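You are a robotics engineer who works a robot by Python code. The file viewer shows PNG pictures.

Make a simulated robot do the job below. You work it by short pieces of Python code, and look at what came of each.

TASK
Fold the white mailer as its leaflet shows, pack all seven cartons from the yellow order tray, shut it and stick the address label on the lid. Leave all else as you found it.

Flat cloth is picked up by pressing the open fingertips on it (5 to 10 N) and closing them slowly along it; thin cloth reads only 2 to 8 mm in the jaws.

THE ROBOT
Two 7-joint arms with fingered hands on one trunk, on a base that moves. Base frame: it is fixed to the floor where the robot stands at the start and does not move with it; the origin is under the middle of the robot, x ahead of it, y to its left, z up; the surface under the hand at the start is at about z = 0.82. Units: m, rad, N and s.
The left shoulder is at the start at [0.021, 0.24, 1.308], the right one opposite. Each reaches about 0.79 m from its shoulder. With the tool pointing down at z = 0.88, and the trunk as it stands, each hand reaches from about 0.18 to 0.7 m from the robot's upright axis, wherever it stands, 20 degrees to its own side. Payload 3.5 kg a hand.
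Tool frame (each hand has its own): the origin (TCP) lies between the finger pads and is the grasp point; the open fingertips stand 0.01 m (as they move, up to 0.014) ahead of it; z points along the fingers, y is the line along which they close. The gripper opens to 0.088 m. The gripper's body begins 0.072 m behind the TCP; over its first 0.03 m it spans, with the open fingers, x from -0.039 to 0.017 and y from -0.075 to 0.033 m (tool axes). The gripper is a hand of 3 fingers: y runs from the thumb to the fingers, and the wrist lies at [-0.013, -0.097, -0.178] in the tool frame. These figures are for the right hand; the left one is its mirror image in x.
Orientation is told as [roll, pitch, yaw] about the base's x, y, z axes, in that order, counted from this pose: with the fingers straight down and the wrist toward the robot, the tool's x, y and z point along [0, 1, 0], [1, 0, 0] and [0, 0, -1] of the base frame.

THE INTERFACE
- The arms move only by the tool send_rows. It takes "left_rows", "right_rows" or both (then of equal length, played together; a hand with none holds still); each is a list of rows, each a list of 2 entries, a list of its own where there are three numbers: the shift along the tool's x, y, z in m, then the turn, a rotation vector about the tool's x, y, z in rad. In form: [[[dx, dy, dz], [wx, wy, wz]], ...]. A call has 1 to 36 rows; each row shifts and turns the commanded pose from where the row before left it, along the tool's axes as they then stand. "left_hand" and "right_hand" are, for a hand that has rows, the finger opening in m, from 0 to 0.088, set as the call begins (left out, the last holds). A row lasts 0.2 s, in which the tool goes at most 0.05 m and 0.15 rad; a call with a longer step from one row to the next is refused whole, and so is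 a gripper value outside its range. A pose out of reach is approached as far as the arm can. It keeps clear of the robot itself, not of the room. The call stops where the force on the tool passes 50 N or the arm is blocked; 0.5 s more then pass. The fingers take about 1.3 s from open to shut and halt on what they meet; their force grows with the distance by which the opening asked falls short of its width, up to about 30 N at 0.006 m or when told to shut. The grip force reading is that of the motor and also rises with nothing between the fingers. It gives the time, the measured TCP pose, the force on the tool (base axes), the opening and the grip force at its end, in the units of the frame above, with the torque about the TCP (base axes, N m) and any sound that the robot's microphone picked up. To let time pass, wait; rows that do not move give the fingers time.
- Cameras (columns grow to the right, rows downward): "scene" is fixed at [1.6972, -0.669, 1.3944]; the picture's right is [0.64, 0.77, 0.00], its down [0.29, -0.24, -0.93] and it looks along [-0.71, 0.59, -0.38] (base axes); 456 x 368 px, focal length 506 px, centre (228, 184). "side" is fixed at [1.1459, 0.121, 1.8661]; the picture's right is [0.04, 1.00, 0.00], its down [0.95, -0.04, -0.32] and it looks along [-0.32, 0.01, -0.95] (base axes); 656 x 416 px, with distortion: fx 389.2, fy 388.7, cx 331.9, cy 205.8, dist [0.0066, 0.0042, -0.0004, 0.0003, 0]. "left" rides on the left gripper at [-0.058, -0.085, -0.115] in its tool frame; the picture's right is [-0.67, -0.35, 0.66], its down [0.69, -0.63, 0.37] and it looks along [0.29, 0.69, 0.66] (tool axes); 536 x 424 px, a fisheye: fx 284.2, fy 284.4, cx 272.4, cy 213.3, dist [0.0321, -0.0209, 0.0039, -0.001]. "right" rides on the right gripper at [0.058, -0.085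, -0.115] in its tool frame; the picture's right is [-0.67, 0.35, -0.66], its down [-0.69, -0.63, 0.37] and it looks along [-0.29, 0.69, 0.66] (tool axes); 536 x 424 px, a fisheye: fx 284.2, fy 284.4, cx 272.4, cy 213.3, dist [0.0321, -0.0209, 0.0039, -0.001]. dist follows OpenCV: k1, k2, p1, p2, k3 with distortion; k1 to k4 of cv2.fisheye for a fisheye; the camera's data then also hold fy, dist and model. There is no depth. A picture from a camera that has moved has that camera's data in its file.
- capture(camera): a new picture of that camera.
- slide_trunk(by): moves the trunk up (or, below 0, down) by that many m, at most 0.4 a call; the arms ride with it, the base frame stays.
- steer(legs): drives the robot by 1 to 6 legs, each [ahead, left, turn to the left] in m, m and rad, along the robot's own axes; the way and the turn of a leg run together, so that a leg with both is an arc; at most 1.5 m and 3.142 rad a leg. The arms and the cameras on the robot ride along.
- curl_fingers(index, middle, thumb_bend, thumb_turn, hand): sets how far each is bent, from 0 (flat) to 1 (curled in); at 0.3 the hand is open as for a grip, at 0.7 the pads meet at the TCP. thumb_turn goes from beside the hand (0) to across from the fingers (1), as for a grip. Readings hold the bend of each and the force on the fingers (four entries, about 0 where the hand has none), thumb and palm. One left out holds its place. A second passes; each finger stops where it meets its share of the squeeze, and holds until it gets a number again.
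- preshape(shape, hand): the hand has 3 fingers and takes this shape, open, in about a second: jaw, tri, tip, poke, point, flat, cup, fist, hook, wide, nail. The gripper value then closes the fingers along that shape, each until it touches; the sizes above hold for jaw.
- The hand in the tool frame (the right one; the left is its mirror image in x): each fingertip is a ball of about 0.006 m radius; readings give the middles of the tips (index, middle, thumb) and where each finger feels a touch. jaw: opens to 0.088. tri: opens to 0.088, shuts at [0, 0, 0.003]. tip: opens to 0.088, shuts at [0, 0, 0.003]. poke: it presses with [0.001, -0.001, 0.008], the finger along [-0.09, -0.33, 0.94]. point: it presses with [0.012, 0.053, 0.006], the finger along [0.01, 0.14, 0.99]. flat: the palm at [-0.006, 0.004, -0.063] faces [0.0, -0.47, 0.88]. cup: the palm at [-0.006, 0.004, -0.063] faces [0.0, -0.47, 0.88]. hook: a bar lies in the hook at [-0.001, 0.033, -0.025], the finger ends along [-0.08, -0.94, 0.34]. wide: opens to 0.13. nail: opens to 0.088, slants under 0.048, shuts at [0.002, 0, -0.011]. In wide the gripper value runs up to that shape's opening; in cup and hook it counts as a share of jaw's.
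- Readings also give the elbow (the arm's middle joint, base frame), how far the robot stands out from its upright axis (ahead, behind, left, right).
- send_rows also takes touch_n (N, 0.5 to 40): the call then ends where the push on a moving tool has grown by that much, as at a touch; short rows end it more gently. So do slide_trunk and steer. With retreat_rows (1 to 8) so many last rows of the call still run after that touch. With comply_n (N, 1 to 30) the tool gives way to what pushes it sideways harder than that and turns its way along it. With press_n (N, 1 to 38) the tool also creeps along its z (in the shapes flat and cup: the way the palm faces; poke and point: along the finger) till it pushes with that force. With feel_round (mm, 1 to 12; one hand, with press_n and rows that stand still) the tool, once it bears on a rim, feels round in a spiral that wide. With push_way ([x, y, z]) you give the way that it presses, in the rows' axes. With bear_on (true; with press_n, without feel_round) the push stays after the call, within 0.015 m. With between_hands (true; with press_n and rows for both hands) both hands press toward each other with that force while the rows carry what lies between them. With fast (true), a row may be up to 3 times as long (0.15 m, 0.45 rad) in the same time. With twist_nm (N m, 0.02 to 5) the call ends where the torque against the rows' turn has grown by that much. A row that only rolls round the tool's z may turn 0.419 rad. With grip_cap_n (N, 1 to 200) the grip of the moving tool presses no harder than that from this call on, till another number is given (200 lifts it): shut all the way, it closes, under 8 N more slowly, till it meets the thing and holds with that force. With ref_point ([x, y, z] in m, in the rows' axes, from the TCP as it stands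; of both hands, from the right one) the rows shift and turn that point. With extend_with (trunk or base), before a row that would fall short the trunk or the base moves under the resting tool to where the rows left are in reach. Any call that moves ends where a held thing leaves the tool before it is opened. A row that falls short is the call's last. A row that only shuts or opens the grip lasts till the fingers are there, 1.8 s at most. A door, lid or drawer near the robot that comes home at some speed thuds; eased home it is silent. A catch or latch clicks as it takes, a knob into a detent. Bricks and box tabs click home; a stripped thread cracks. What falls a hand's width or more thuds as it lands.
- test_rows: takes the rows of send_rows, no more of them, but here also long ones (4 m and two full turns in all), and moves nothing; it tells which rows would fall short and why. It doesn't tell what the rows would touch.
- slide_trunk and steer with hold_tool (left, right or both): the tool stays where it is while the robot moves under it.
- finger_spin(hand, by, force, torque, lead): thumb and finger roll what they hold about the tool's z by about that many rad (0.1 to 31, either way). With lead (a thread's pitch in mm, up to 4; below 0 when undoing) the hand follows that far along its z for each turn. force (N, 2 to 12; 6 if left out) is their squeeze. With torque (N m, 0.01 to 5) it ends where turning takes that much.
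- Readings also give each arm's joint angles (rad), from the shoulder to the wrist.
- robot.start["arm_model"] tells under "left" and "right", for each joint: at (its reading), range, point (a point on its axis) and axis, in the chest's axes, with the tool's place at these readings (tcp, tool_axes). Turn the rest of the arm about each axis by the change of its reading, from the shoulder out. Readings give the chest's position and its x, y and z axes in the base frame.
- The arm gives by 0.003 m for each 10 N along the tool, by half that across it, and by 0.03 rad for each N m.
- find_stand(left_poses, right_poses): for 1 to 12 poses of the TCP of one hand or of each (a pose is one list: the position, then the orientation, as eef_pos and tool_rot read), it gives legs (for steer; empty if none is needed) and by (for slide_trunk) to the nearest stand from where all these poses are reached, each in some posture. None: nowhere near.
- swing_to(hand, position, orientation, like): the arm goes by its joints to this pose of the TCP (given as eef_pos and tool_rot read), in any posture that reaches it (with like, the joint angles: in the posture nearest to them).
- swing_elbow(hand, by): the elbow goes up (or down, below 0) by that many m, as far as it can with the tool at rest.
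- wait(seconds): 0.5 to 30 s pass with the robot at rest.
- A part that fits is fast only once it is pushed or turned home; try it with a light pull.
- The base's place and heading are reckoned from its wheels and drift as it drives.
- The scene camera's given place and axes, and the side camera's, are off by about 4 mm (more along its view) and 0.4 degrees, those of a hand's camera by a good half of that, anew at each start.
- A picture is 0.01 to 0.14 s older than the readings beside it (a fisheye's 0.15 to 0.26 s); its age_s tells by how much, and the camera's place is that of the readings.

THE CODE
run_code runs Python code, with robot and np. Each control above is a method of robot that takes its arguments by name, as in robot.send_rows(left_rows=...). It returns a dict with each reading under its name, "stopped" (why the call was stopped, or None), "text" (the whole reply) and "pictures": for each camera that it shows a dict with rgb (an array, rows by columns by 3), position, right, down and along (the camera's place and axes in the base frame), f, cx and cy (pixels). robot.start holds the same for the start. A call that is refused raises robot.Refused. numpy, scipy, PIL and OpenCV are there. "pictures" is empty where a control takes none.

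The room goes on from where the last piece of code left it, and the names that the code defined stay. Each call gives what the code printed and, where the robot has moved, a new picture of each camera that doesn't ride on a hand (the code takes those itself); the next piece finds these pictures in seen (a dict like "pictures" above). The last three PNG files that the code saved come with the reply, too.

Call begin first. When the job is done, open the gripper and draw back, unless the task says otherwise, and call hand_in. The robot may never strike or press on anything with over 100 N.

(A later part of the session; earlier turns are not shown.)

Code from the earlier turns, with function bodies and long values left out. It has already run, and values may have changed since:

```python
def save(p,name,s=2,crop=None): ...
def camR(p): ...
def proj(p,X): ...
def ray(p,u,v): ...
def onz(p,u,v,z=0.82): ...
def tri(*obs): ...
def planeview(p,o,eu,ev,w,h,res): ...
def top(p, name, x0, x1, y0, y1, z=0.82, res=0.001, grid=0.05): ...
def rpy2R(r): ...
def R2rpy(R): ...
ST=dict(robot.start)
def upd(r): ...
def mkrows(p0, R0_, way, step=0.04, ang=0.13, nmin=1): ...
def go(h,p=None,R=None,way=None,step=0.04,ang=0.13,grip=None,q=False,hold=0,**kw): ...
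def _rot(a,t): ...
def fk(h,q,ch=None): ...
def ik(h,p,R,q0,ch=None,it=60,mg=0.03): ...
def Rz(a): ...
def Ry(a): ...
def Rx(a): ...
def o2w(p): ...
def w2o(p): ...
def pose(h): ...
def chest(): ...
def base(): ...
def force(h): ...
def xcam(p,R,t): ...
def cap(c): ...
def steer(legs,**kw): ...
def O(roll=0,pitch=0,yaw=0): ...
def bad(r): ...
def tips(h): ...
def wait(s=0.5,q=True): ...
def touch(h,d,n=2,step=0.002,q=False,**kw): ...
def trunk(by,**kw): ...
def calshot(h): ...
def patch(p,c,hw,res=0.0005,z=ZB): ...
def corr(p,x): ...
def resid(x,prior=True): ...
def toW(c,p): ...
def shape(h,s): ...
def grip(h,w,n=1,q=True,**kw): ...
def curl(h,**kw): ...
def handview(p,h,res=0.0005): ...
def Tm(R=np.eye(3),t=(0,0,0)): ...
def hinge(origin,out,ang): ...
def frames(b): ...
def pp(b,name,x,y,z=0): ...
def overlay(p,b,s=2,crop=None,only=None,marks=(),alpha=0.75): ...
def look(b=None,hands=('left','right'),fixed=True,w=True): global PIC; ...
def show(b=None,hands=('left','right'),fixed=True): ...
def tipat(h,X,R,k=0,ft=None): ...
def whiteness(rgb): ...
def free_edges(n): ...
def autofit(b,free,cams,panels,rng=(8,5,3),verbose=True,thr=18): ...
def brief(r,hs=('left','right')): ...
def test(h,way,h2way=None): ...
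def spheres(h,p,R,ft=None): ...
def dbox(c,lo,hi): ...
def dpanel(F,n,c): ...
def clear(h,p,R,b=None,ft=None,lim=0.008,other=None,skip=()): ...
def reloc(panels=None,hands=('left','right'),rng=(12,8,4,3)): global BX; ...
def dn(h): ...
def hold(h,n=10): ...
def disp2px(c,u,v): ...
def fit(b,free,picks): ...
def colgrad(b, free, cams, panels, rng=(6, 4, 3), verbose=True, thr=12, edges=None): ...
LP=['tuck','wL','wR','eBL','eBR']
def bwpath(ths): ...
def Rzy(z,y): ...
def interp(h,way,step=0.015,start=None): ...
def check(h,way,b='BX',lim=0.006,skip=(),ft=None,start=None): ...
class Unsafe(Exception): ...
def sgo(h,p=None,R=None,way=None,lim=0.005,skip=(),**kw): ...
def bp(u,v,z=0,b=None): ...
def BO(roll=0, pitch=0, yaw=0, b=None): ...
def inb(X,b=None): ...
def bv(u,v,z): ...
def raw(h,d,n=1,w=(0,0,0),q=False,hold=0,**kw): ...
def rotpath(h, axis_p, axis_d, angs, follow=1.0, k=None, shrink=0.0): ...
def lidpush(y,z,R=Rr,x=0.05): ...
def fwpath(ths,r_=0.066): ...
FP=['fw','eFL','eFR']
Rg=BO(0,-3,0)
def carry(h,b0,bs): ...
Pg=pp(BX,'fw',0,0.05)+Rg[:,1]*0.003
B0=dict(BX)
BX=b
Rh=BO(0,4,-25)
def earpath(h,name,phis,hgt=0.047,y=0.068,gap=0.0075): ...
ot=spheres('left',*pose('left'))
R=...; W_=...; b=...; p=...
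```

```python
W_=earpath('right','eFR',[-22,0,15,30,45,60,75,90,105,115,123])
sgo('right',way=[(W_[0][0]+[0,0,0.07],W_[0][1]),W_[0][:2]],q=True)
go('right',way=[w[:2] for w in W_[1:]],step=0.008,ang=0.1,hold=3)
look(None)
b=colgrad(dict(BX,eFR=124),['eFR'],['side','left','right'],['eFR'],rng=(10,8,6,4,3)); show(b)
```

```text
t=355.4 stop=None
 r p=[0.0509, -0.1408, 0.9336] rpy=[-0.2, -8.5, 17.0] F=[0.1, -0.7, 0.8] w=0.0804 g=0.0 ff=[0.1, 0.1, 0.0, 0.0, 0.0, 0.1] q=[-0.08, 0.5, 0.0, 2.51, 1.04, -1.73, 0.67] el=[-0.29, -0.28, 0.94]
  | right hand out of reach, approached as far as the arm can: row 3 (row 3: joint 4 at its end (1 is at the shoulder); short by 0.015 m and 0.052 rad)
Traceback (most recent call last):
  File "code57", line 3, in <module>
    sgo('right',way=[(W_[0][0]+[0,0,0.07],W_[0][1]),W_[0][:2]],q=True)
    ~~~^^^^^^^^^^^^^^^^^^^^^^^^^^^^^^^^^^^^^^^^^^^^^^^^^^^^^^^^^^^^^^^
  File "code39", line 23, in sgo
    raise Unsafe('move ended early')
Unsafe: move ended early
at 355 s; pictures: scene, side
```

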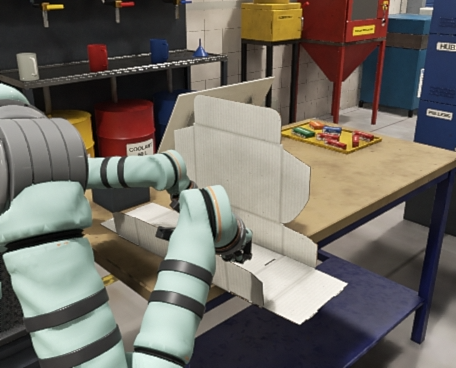

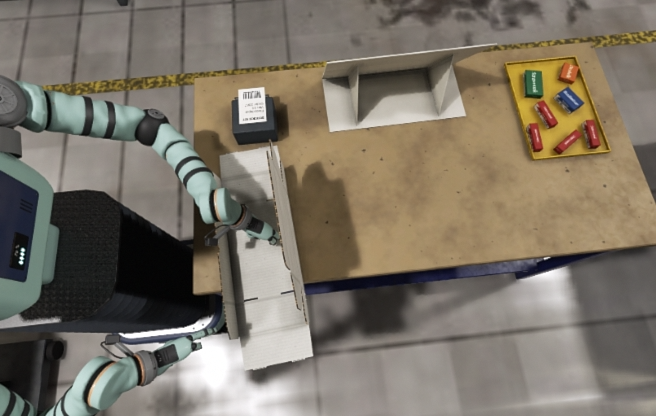

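```python
def reach(h,way):
    p0,Rc=pose(h); rows=mkrows(p0,Rc,[(w[0],w[1],1) for w in way])
    t=robot.test_rows(**{h+'_rows':rows})['text'].split('\n')[0]
    return None if 'every row is in reach' in t else t[:260]
def sgo(h,p=None,R=None,way=None,lim=0.005,skip=(),b='BX',**kw):
    way=[w[:2] for w in way] if way is not None else [(p,R)]
    c=check(h,way,lim=lim,skip=skip,b=b)
    if c: raise Unsafe(str(c))
    t=reach(h,way)
    if t: raise Unsafe(t)
    r=go(h,way=way,**kw)
    if bad(r):
        if kw.get('q'): brief(r,(h,))
        raise Unsafe('move ended early')
    return r
def earpath(h,name,phis,hgt=0.047,y=0.068,gap=0.0075):
    s=1 if name[2]=='R' else -1; W_=[]
    for ph in phis:
        b=dict(BX); b[name]=ph
        if name[1]=='F':
            R=BO(0,-10,s*np.interp(ph,[0,90,130],[35,70,85])); x=s*hgt; yy=y
        else:
            R=BO(0,np.interp(ph,[0,40,90],[-25,-20,-12]),s*np.interp(ph,[0,40,90,130],[65,72,75,70])); x=-s*hgt; yy=np.interp(ph,[0,50],[0.077,y])
        W_.append((tipat(h,pp(b,name,x,yy,-gap),R,0),R,b))
    return W_
W_=earpath('right','eFR',[-16,0,15,30,45,60,75,90,105,115,123])
sgo('right',way=[(W_[0][0]+[0,0,0.06],W_[0][1]),W_[0][:2]],q=True)
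sgo('right',way=W_[1:],b=None,step=0.008,ang=0.1,hold=3)
look(None)
b=colgrad(dict(BX,eFR=124),['eFR'],['side','left','right'],['eFR'],rng=(10,8,6,4,3)); show(b)
```

```text
t=364.4 stop=None
 r p=[0.1768, -0.0672, 0.8639] rpy=[0.2, -10.1, 87.5] F=[0.5, -0.5, -0.5] w=0.0002 g=0.1 ff=[0.5, 0.0, 0.0, 0.1, 0.0, 0.0] q=[0.57, 0.54, -0.28, 1.44, 1.94, -1.73, -0.64] el=[-0.09, -0.27, 0.99]
{'eFR': 123.9} n [27, 15, 20] med 1.0
at 365 s; pictures: scene, side, fixed.png, left.png, right.png
```

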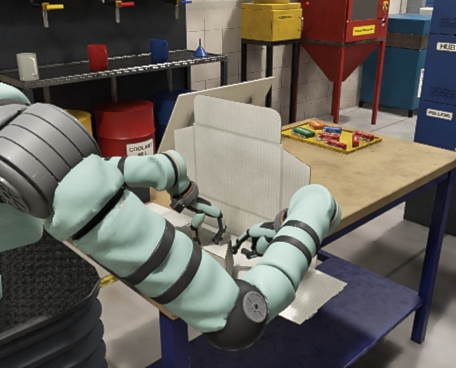

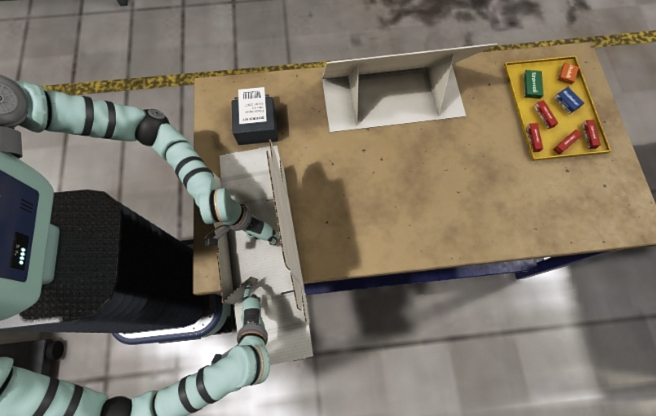

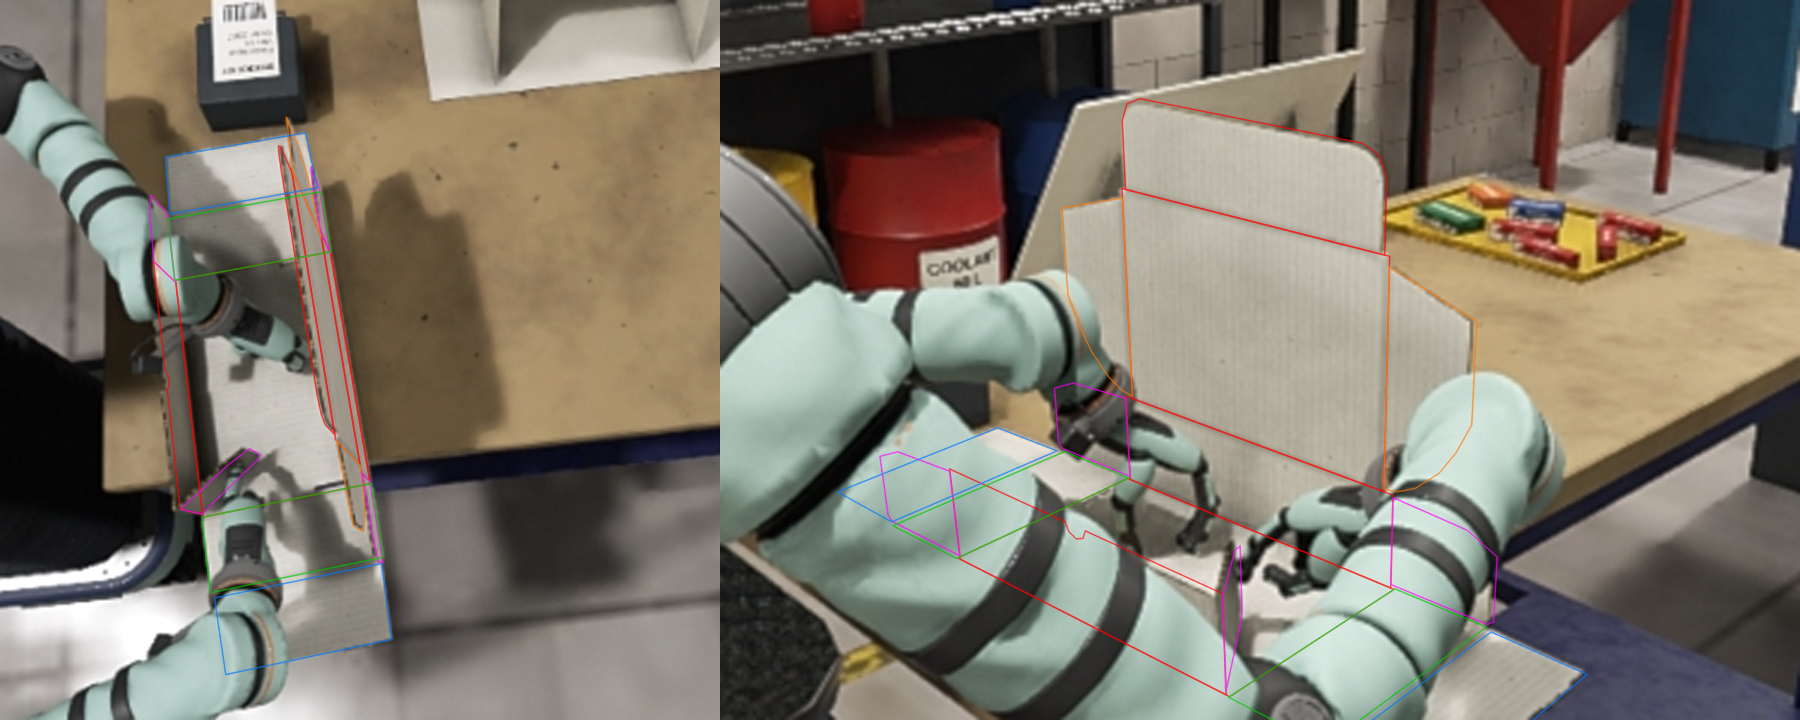

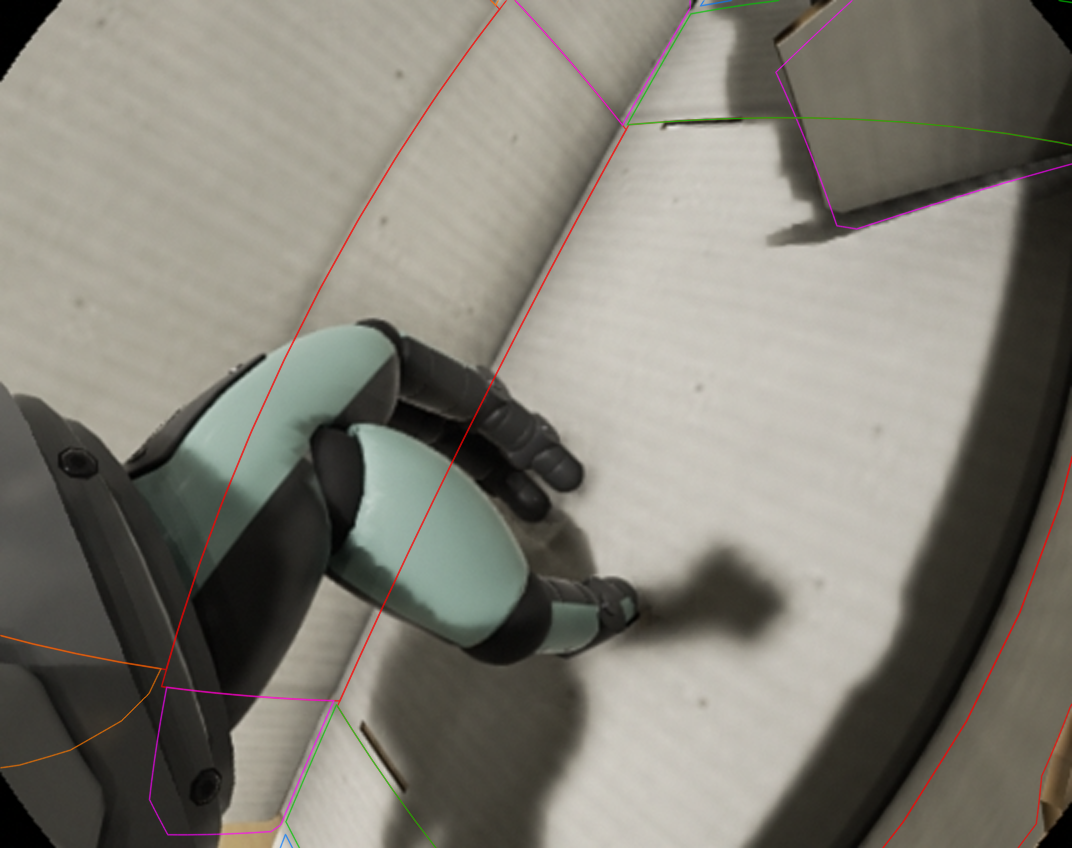

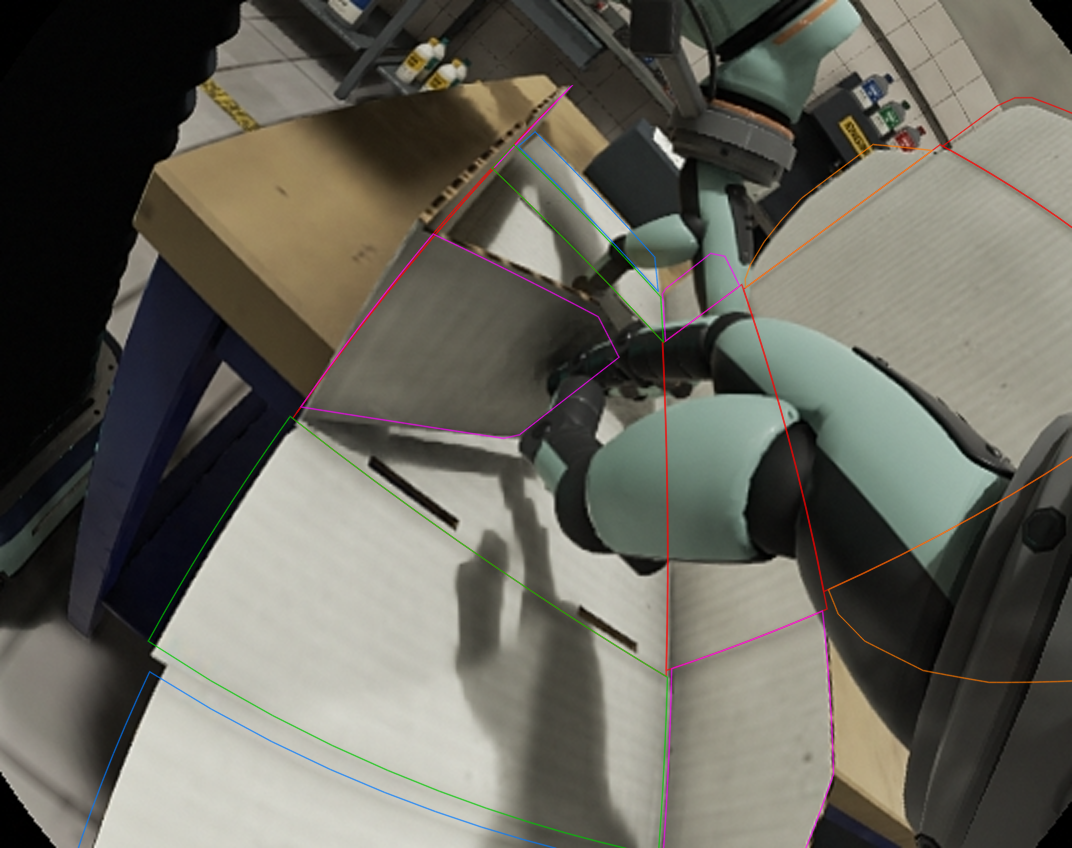

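```python
W_=earpath('right','eFR',[112,100,88,76,64])
go('right',way=[w[:2] for w in W_],step=0.006,hold=1,q=True)
look(None)
b=colgrad(dict(BX,eFR=89),['eFR','fw'],['side','left','right'],['eFR','fw'],rng=(12,10,8,6,4,3)); BX=b; show(b,fixed=False)
W_=earpath('right','eBR',[-14,0,15,30,45,60,75,90,105,115,123])
for p,R,b in W_: print(b['eBR'],np.round(p,3),clear('right',p,R,b,other=ot,lim=0.006))
p0,R0_=W_[0][:2]
pre=[(pose('right')[0]+bv(0.09,0,0.03),BO(0,-15,65)),(p0+bv(0.045,0,0.03),R0_),(p0+bv(0.03,0,0.0),R0_),(p0,R0_)]
print(check('right',pre),reach('right',pre+W_))
```

```text
{'eFR': 88.5, 'fw': 84.5} n [71, 7, 47] med 0.79
-14 [ 0.321 -0.154  0.848] {'idx/eBR': -3, 'idxT/eBR': 0}
0 [ 0.303 -0.159  0.847] {'idx/eBR': -2, 'idxT/eBR': 0}
15 [ 0.285 -0.159  0.848] {'idx/eBR': 0, 'idxT/eBR': 0}
30 [ 0.269 -0.153  0.849] {'idx/eBR': 1, 'idxT/eBR': 0}
45 [ 0.256 -0.143  0.85 ] {'idx/eBR': 2, 'idxT/eBR': 0}
60 [ 0.244 -0.131  0.851] {'idx/eBR': 2, 'idxT/eBR': 0}
75 [ 0.235 -0.117  0.853] {'idx/eBR': 1, 'idxT/eBR': 0}
90 [ 0.23  -0.1    0.855] {'idx/eBR': 0, 'idxT/eBR': 0}
105 [ 0.227 -0.082  0.855] {'idx/eBR': -1, 'idxT/eBR': 0}
115 [ 0.228 -0.071  0.855] {'idx/eBR': -1, 'idxT/eBR': 0}
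123 [ 0.23  -0.062  0.856] {'idx/eBR': -1, 'idxT/eBR': 0}
{} right hand would fall short: row 2, 3, 4, 5 (row 2: the arm is stretched; short by 0.025 m and 0.035 rad; another posture of the arm reaches the last pose; with extend_with the robot looks for a place from which the rows are in reach)
at 369 s; pictures: scene, side, fixed.png, left.png, right.png
```

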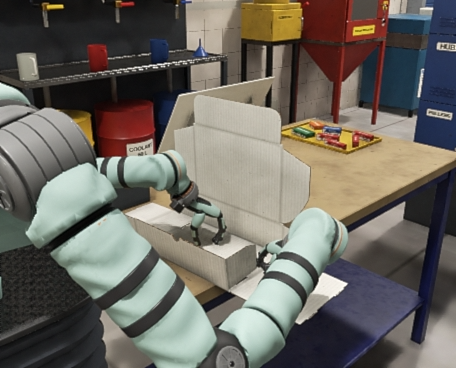

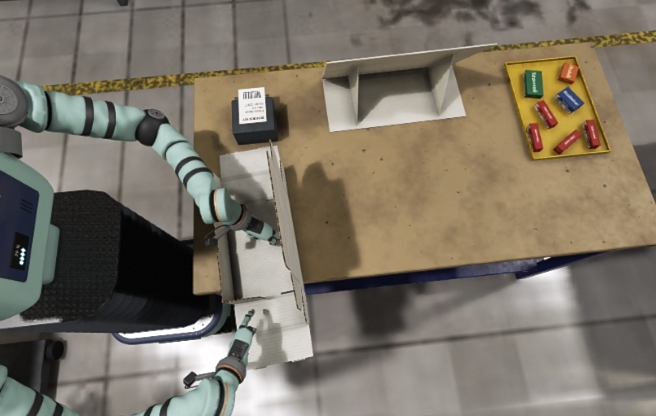

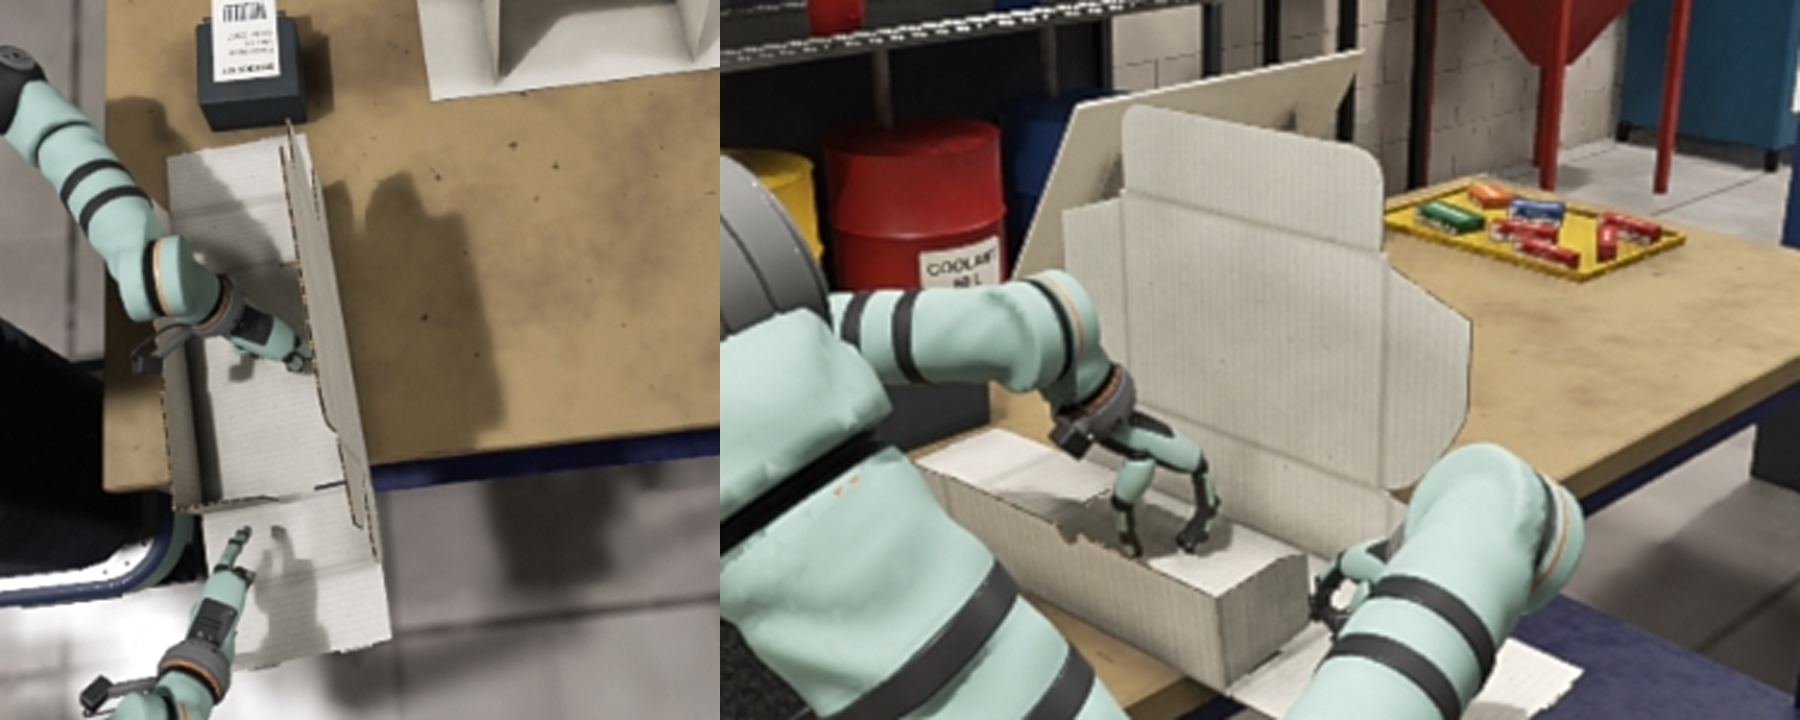

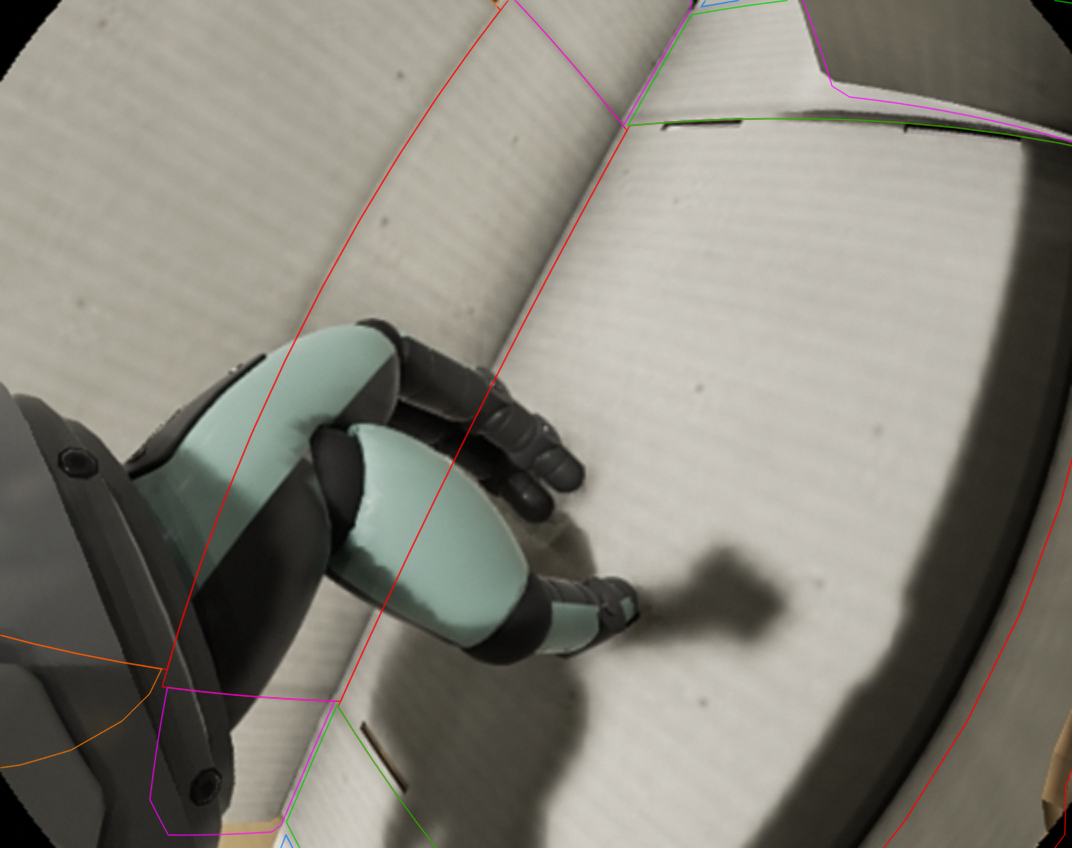

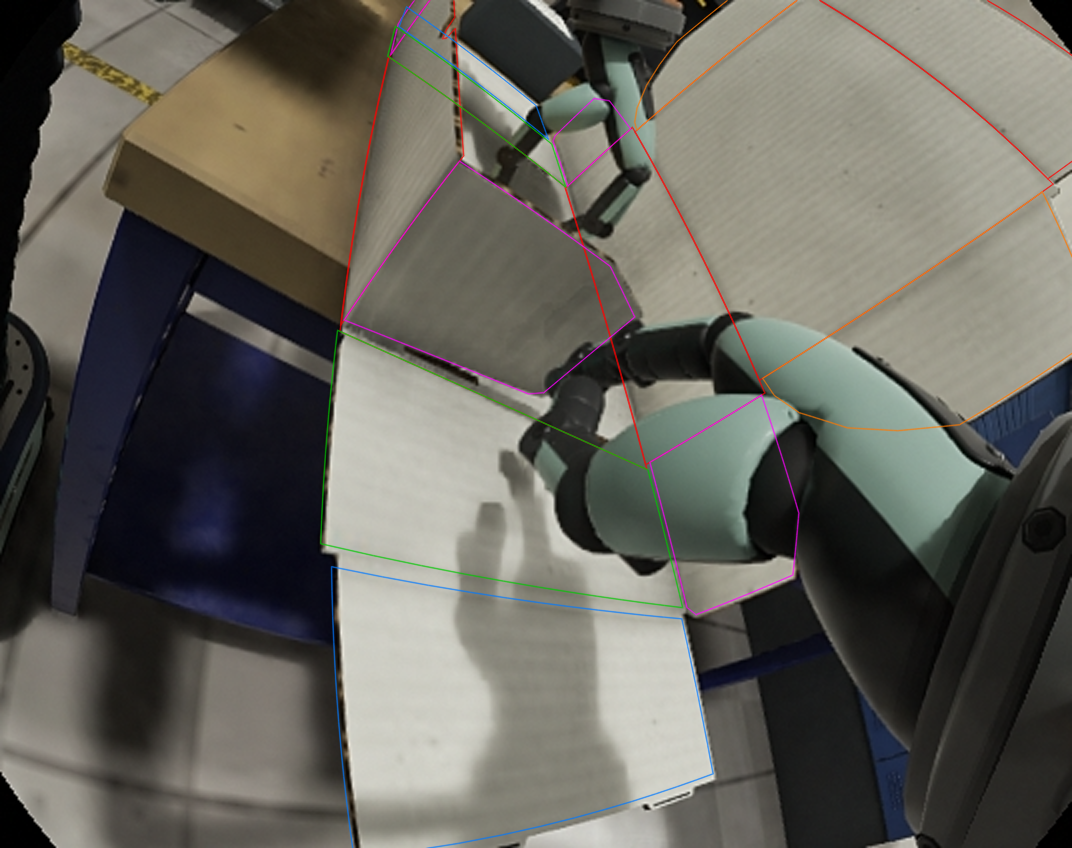

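```python
p,R=pose('left'); go('left',p+[0,0,0.012],R,q=True)
r=trunk(-0.055,hold_tool='both')
touch('left',[0,0,-0.02],q=True); hold('left',14)
def earpath(h,name,phis,hgt=0.047,y=0.068,gap=0.0075):
    s=1 if name[2]=='R' else -1; W_=[]
    for ph in phis:
        b=dict(BX); b[name]=ph
        if name[1]=='F':
            R=BO(0,-10,s*np.interp(ph,[0,90,130],[35,70,85])); x=s*hgt; yy=y
        else:
            R=BO(0,np.interp(ph,[0,40,90],[-25,-20,-12]),s*np.interp(ph,[0,40,90,130],[55,68,75,70])); x=-s*hgt; yy=np.interp(ph,[0,50],[0.077,y])
        W_.append((tipat(h,pp(b,name,x,yy,-gap),R,0),R,b))
    return W_
W_=earpath('right','eBR',[-11,0,15,30,45,60,75,90,105,115,123])
p0,R0_=W_[0][:2]
pre=[(pose('right')[0]+bv(0.08,0,0.02),BO(0,-15,60)),(p0+bv(0.03,-0.02,0.015),R0_),(p0+bv(0.028,0,0.005),R0_),(p0,R0_)]
print(check('right',pre),reach('right',pre+W_))
for p,R,b in W_[:4]: print(b['eBR'],np.round(p,3),clear('right',p,R,b,other=ot,lim=0.006))
```

```text
t=371.1 stop=None
 l p=[0.2042, 0.1134, 0.8403] rpy=[0.1, 3.8, -20.2] F=[-0.1, 0.7, 0.0] w=0.0298 g=0.0 ff=[0.0, 0.1, 0.0, 0.0, 0.1, 0.0] q=[0.86, 0.37, -0.76, 1.74, 0.97, -1.78, 1.27] el=[-0.01, 0.4, 0.95]
 r p=[0.1594, -0.1315, 0.8618] rpy=[-0.2, -10.0, 64.4] F=[-0.1, -0.6, 0.5] w=0.0002 g=0.2 ff=[0.1, 0.0, 0.0, 0.0, 0.0, 0.1] q=[0.36, 0.74, -0.08, 1.87, 1.81, -1.57, -0.25] el=[-0.15, -0.33, 0.93]
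chest [-0.286  0.101  1.153] [ 0.991 -0.008 -0.136] [-0.227, 0.227] [0.558, 0.254, 0.36, 0.508] elbows [-0.01353358  0.39650556  0.9509    ] [-0.14856023 -0.32970328  0.9327    ]
t=373.5 stop=None
 l p=[0.2057, 0.111, 0.8332] rpy=[-0.1, 3.2, -20.2] F=[1.5, -0.6, 14.2] w=0.0310 g=0.0 ff=[8.7, 4.9, 0.0, 0.1, 0.0, 0.0] q=[0.85, 0.37, -0.77, 1.73, 0.94, -1.74, 1.25] el=[-0.01, 0.4, 0.95]
{'thmT/eBR': 5} None
-11 [ 0.309 -0.154  0.848] {'idx/eBR': -4, 'idxT/eBR': 0}
0 [ 0.294 -0.158  0.847] {'idx/eBR': -3, 'idxT/eBR': 0}
15 [ 0.278 -0.158  0.848] {'idx/eBR': -1, 'idxT/eBR': 0}
30 [ 0.264 -0.152  0.849] {'idx/eBR': 1, 'idxT/eBR': 0}
at 374 s; pictures: scene, side
```

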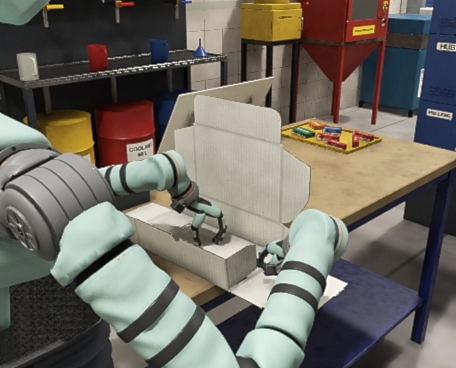

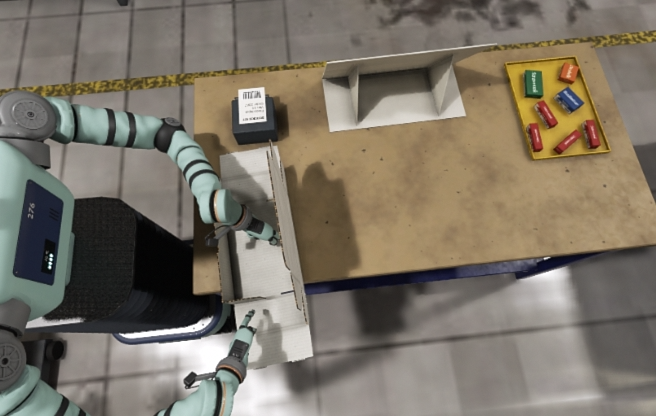

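```python
sgo('right',way=pre,lim=0.003,q=True)
sgo('right',way=W_[1:5],b=None,step=0.008,ang=0.1,hold=1)
look(dict(BX,eBR=48),hands=('left','right'),fixed=False)
```

```text
t=378.2 stop=None
 r p=[0.2519, -0.1446, 0.8474] rpy=[-0.2, -19.2, 73.1] F=[2.3, -2.0, -0.3] w=0.0002 g=0.0 ff=[2.2, 0.0, 0.1, 0.0, 0.1, 0.0] q=[0.66, 0.62, -0.07, 1.25, 2.04, -1.67, -0.71] el=[-0.07, -0.29, 0.96]
at 379 s; pictures: scene, side, left.png, right.png
```

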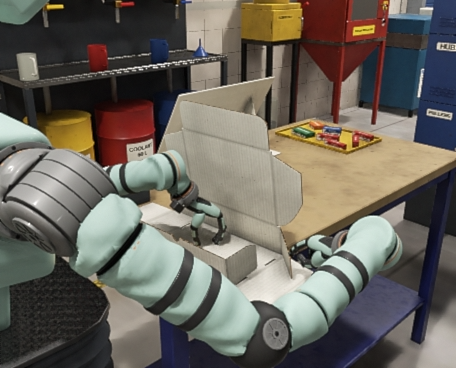

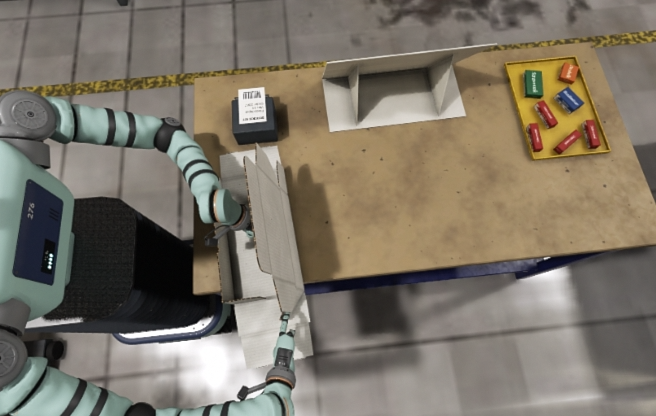

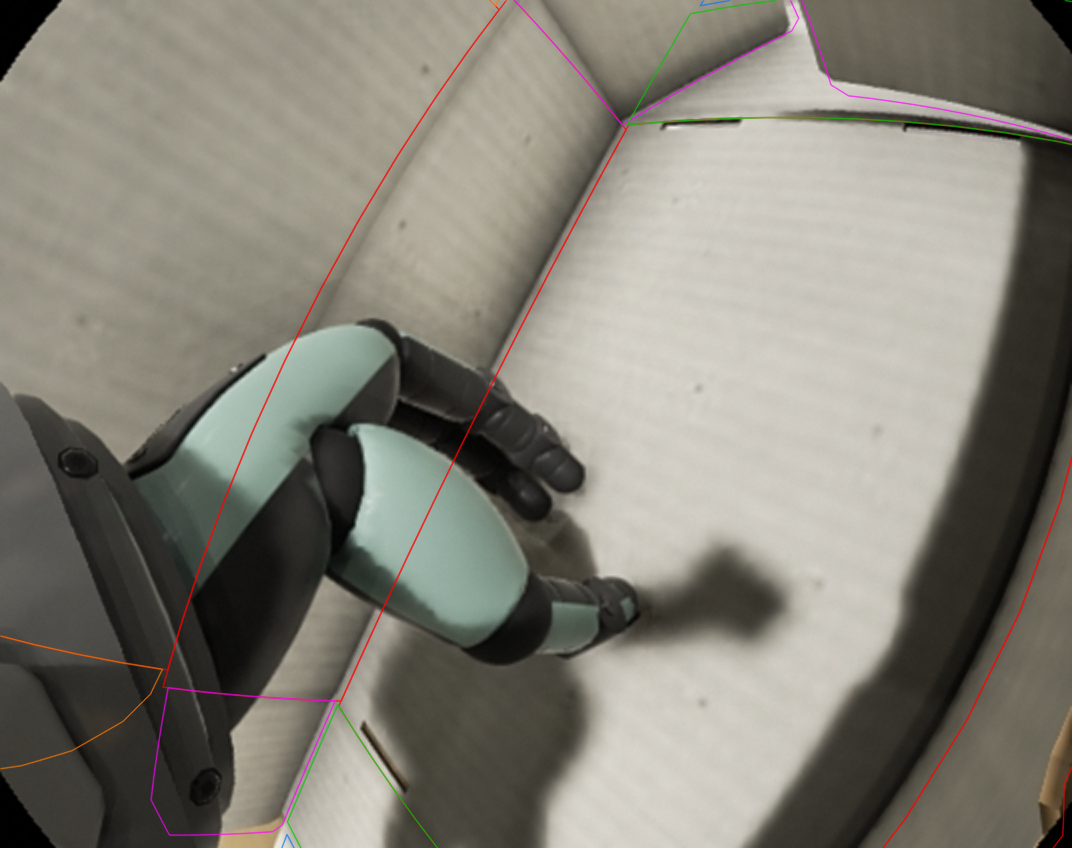

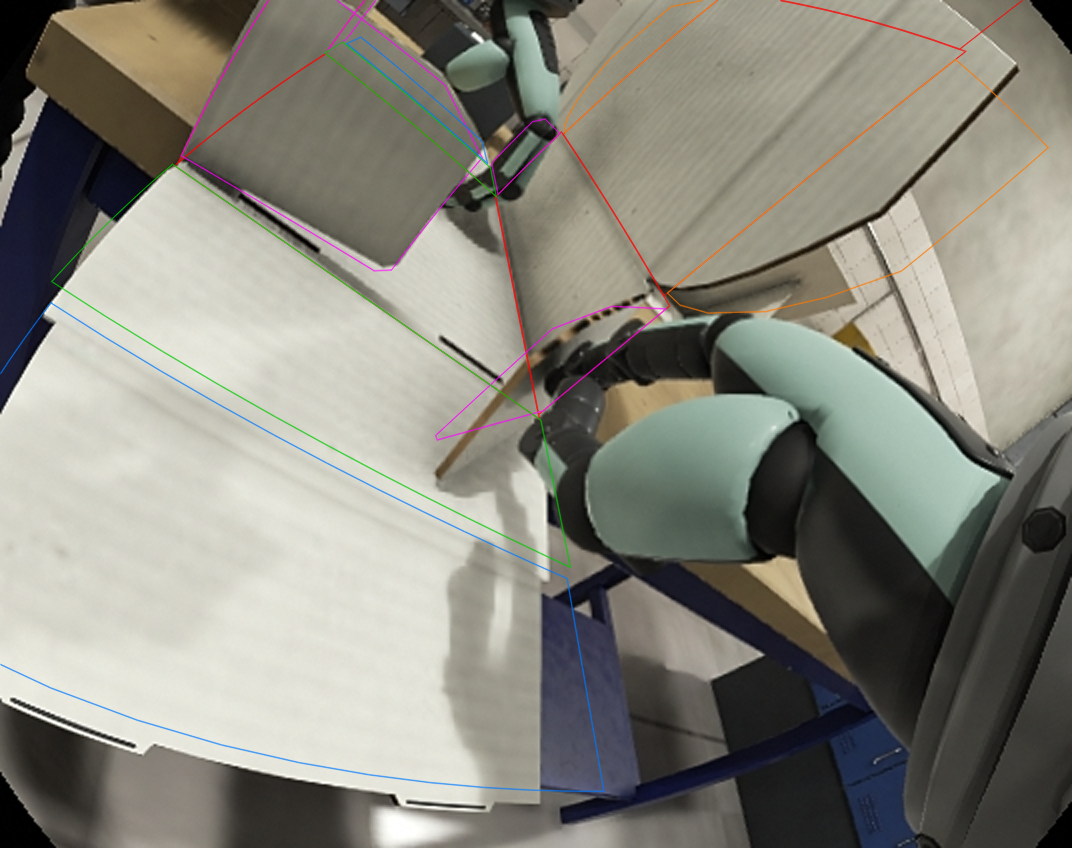

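```python
sgo('right',way=W_[5:8],b=None,step=0.006,ang=0.1,hold=1)
sgo('right',way=W_[8:],b=None,step=0.006,ang=0.1,hold=3)
look(None)
b=colgrad(dict(BX,eBR=122),['eBR'],['side','left','right'],['eBR'],rng=(10,8,6,4,3)); show(b)
```

```text
t=381.2 stop=None
 r p=[0.2292, -0.0986, 0.8557] rpy=[-0.1, -11.7, 79.9] F=[0.4, -0.7, -0.2] w=0.0002 g=0.0 ff=[0.5, 0.1, 0.0, 0.0, 0.1, 0.0] q=[0.68, 0.61, -0.19, 1.41, 1.98, -1.74, -0.54] el=[-0.06, -0.28, 0.95]
t=383.6 stop=None
 r p=[0.2308, -0.0622, 0.8555] rpy=[0.0, -12.5, 75.6] F=[0.5, -1.4, 0.4] w=0.0809 g=0.1 ff=[0.7, 0.1, 0.1, 0.0, 0.1, 0.1] q=[0.67, 0.56, -0.22, 1.49, 1.85, -1.63, -0.45] el=[-0.06, -0.27, 0.95]
{'eBR': 123.5} n [29, 30, 23] med 0.75
at 384 s; pictures: scene, side, fixed.png, left.png, right.png
```

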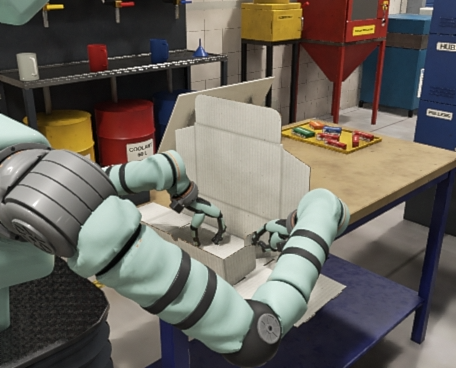

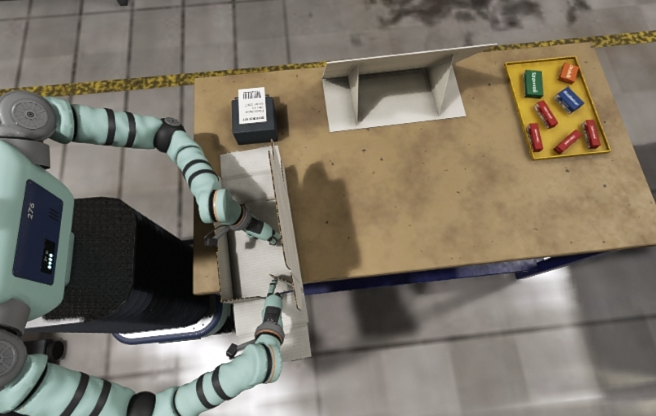

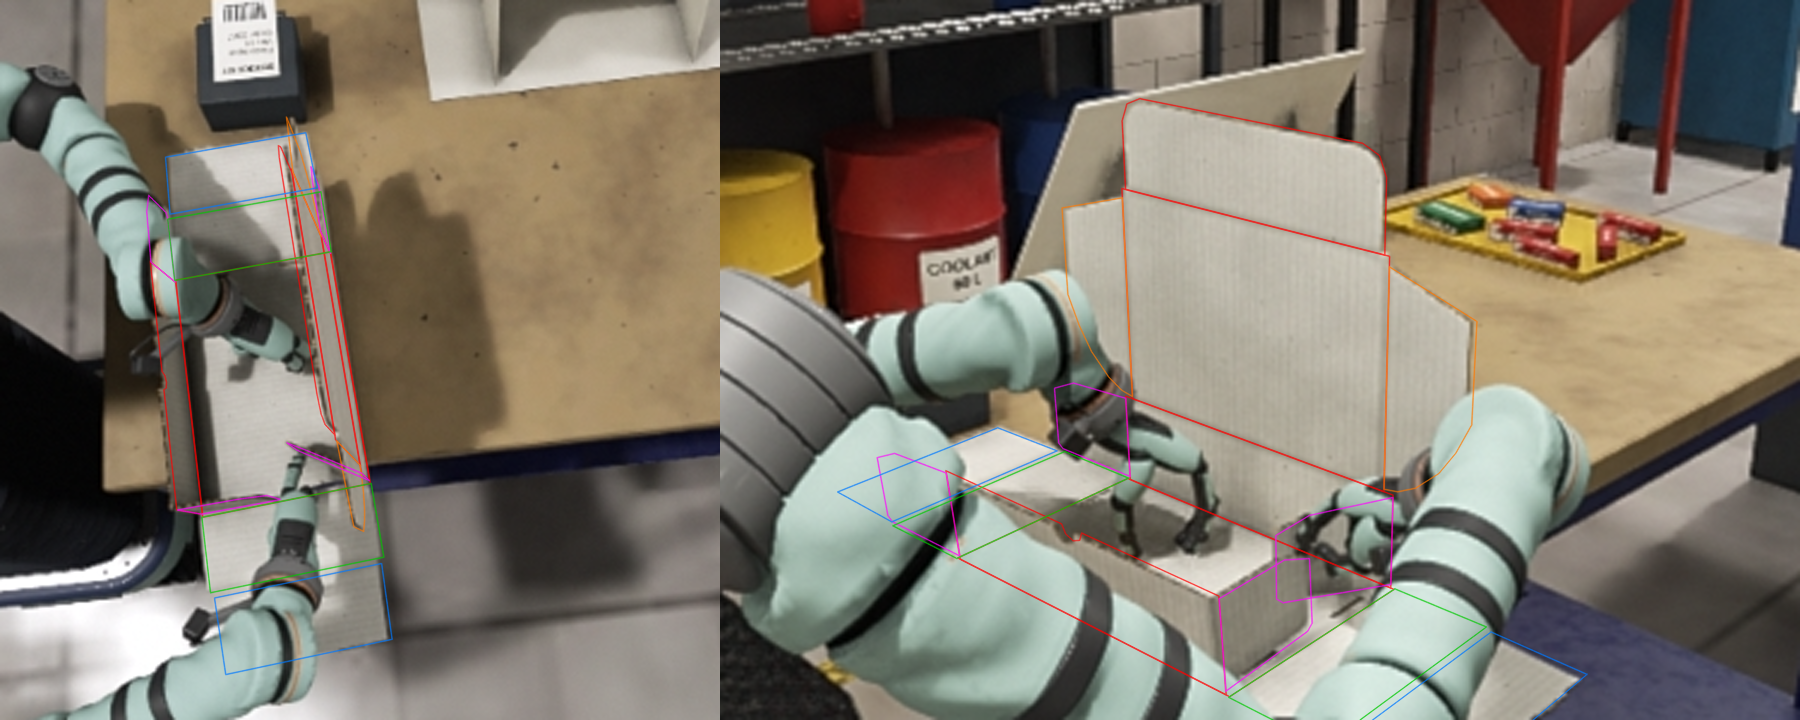

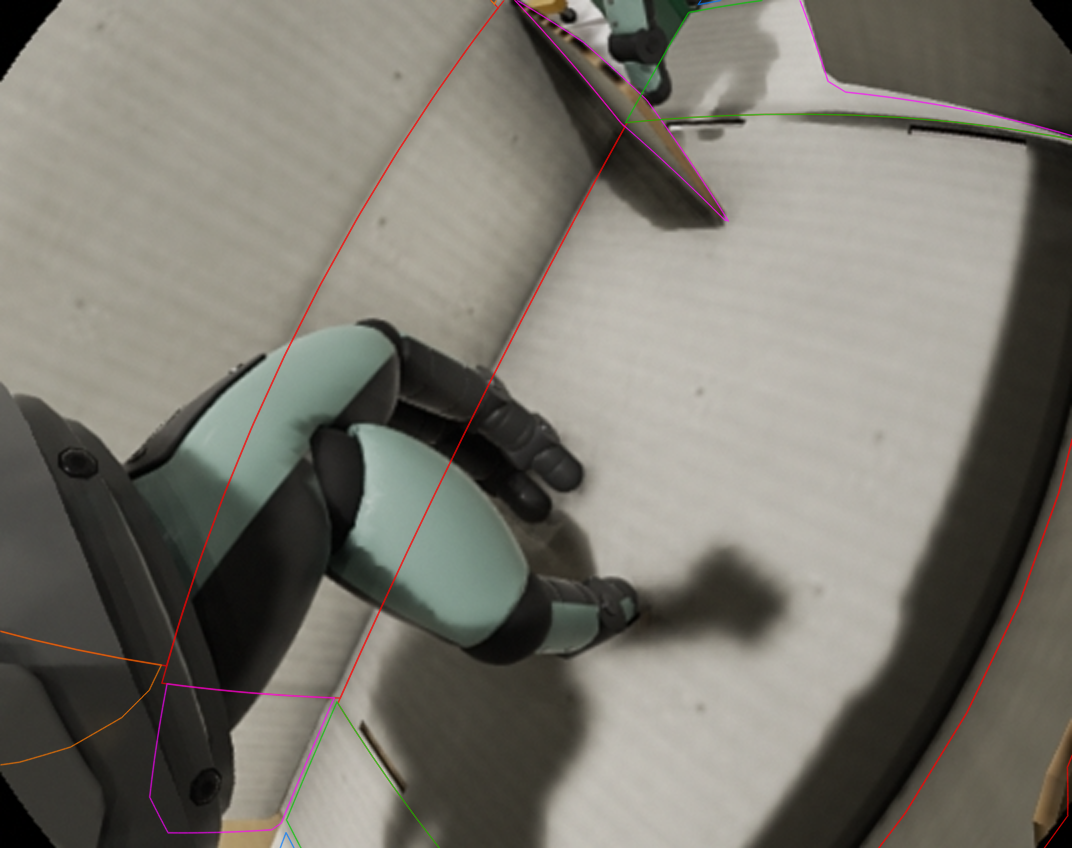

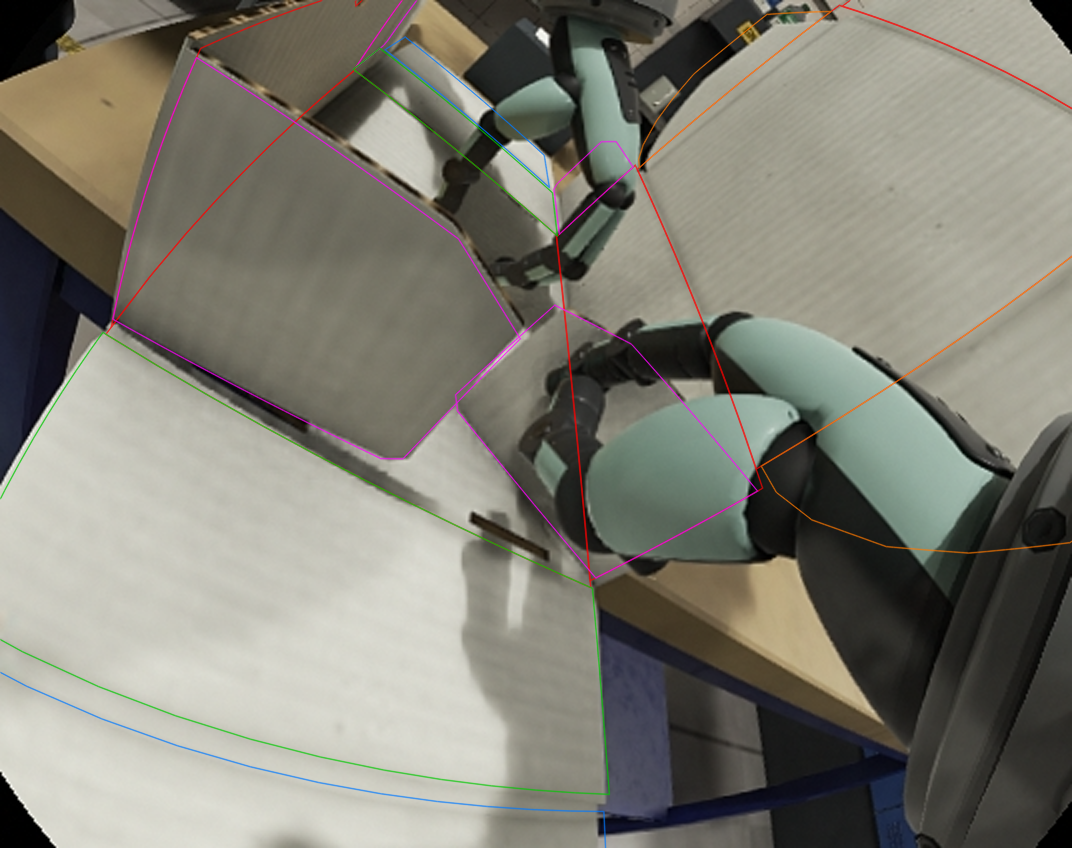

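```python
W_=earpath('right','eBR',[112,100,88,76,64])
go('right',way=[w[:2] for w in W_],step=0.006,hold=1,q=True)
BX['eBR']=90
sgo('right',way=[(pose('right')[0]+bv(0.03,-0.03,0.08),BO(0,-5,60))],q=True)
look(None)
b=colgrad(BX,['eBR','eFR','fw','bw'],['side','left','right'],['eBR','eFR','fw']+LP[:3],rng=(12,10,8,6,4,3)); BX=b; show(b,hands=('right',))
p,R=pose('left'); sgo('left',way=[(p+[0,0,0.11],R),(bp(-0.21,-0.08,0.15),BO(0,-5,-35))],q=True,skip=('idxT','midT','thmT'))
shape('left','point'); shape('right','jaw'); grip('right',0.03); print(ST['left_fingertips'])
Rh=BO(0,4,25)
sgo('right',way=[(bp(0.06,-0.0,0.13),Rh),(bp(0.03,0.012,0.10),Rh),(bp(0.03,0.012,0.024),Rh)],q=True)
touch('right',[0,0,-0.02],q=True); hold('right',14)
ot=spheres('right',*pose('right'))
for nm in('eFL','eBL'):
    W_=earpath('left',nm,[-14,0,20,40,60,80,100,115,123])
    for p,R,b in W_: print(nm,b[nm],np.round(p,3),clear('left',p,R,b,other=ot,lim=0.01))
    print(reach('left',W_))
```

```text
{'eBR': 86.9, 'eFR': 89.4, 'fw': 82.6, 'bw': 91.9} n [214, 30, 142] med 1.03
[[-0.0112, 0.0533, 0.0001], [0.0079, -0.0058, -0.0481], [-0.015, 0.0261, -0.0227]]
t=402.3 stop=None
 r p=[0.2061, 0.0647, 0.8336] rpy=[-0.1, 3.4, 30.0] F=[0.3, 0.5, 14.5] w=0.0312 g=0.0 ff=[13.3, 1.6, 0.0, 0.1, 0.0, 0.1] q=[0.86, 0.48, -0.78, 1.74, 1.04, -1.58, 1.0] el=[-0.02, -0.22, 0.96]
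eFL -14 [0.016 0.318 0.856] {'idx/eFL': -5, 'idxT/eFL': 0}
eFL 0 [0.032 0.323 0.858] {'idx/eFL': -5, 'idxT/eFL': 0}
eFL 20 [0.06  0.328 0.861] {'idx/eFL': -4, 'idxT/eFL': 0}
eFL 40 [0.089 0.325 0.864] {'idx/eFL': -3, 'idxT/eFL': 0}
eFL 60 [0.113 0.313 0.866] {'idx/eFL': -2, 'idxT/eFL': 0}
eFL 80 [0.132 0.296 0.868] {'idx/eFL': -1, 'idxT/eFL': 0}
eFL 100 [0.144 0.274 0.868] {'idx/eFL': 0, 'idxT/eFL': 0}
eFL 115 [0.147 0.257 0.868] {'idx/eFL': 1, 'idxT/eFL': 0}
eFL 123 [0.147 0.248 0.867] {'idx/eFL': 1, 'idxT/eFL': 0}
left hand would fall short: row 1, 2 (row 1: joint 4 at its end (1 is at the shoulder); short by 0.118 m and 0.087 rad; another posture of the arm reaches the last pose; with extend_with the robot looks for a place from which the rows are in reach)
eBL -14 [0.27  0.354 0.847] {'ring/disp': -7, 'palm/disp': -13, 'palm2/disp': 8, 'thb/disp': 3, 'cam/disp': -15, 'idx/eBL': -4, 'idxT/eBL': 0}
eBL 0 [0.251 0.357 0.847] {'ring/disp': -7, 'palm/disp': -13, 'palm2/disp': 6, 'thb/disp': 1, 'cam/disp': -8, 'idx/eBL': -3, 'idxT/eBL': 0}
eBL 20 [0.231 0.352 0.848] {'ring/disp': -1, 'palm/disp': -9, 'thb/disp': 4, 'cam/disp': 5, 'idx/eBL': -1, 'idxT/eBL': 0}
eBL 40 [0.216 0.34  0.849] {'ring/disp': 5, 'palm/disp': -1, 'idx/eBL': 1, 'idxT/eBL': 0}
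eBL 60 [0.203 0.322 0.852] {'idx/eBL': 1, 'idxT/eBL': 0}
eBL 80 [0.197 0.301 0.854] {'idx/eBL': 1, 'idxT/eBL': 0}
eBL 100 [0.196 0.278 0.856] {'idx/eBL': 0, 'idxT/eBL': 0}
eBL 115 [0.2   0.26  0.856] {'idx/eBL': -1, 'idxT/eBL': 0}
eBL 123 [0.203 0.252 0.856] {'idx/eBL': -1, 'idxT/eBL': 0}
None
at 402 s; pictures: scene, side, left.png, fixed.png, right.png
```

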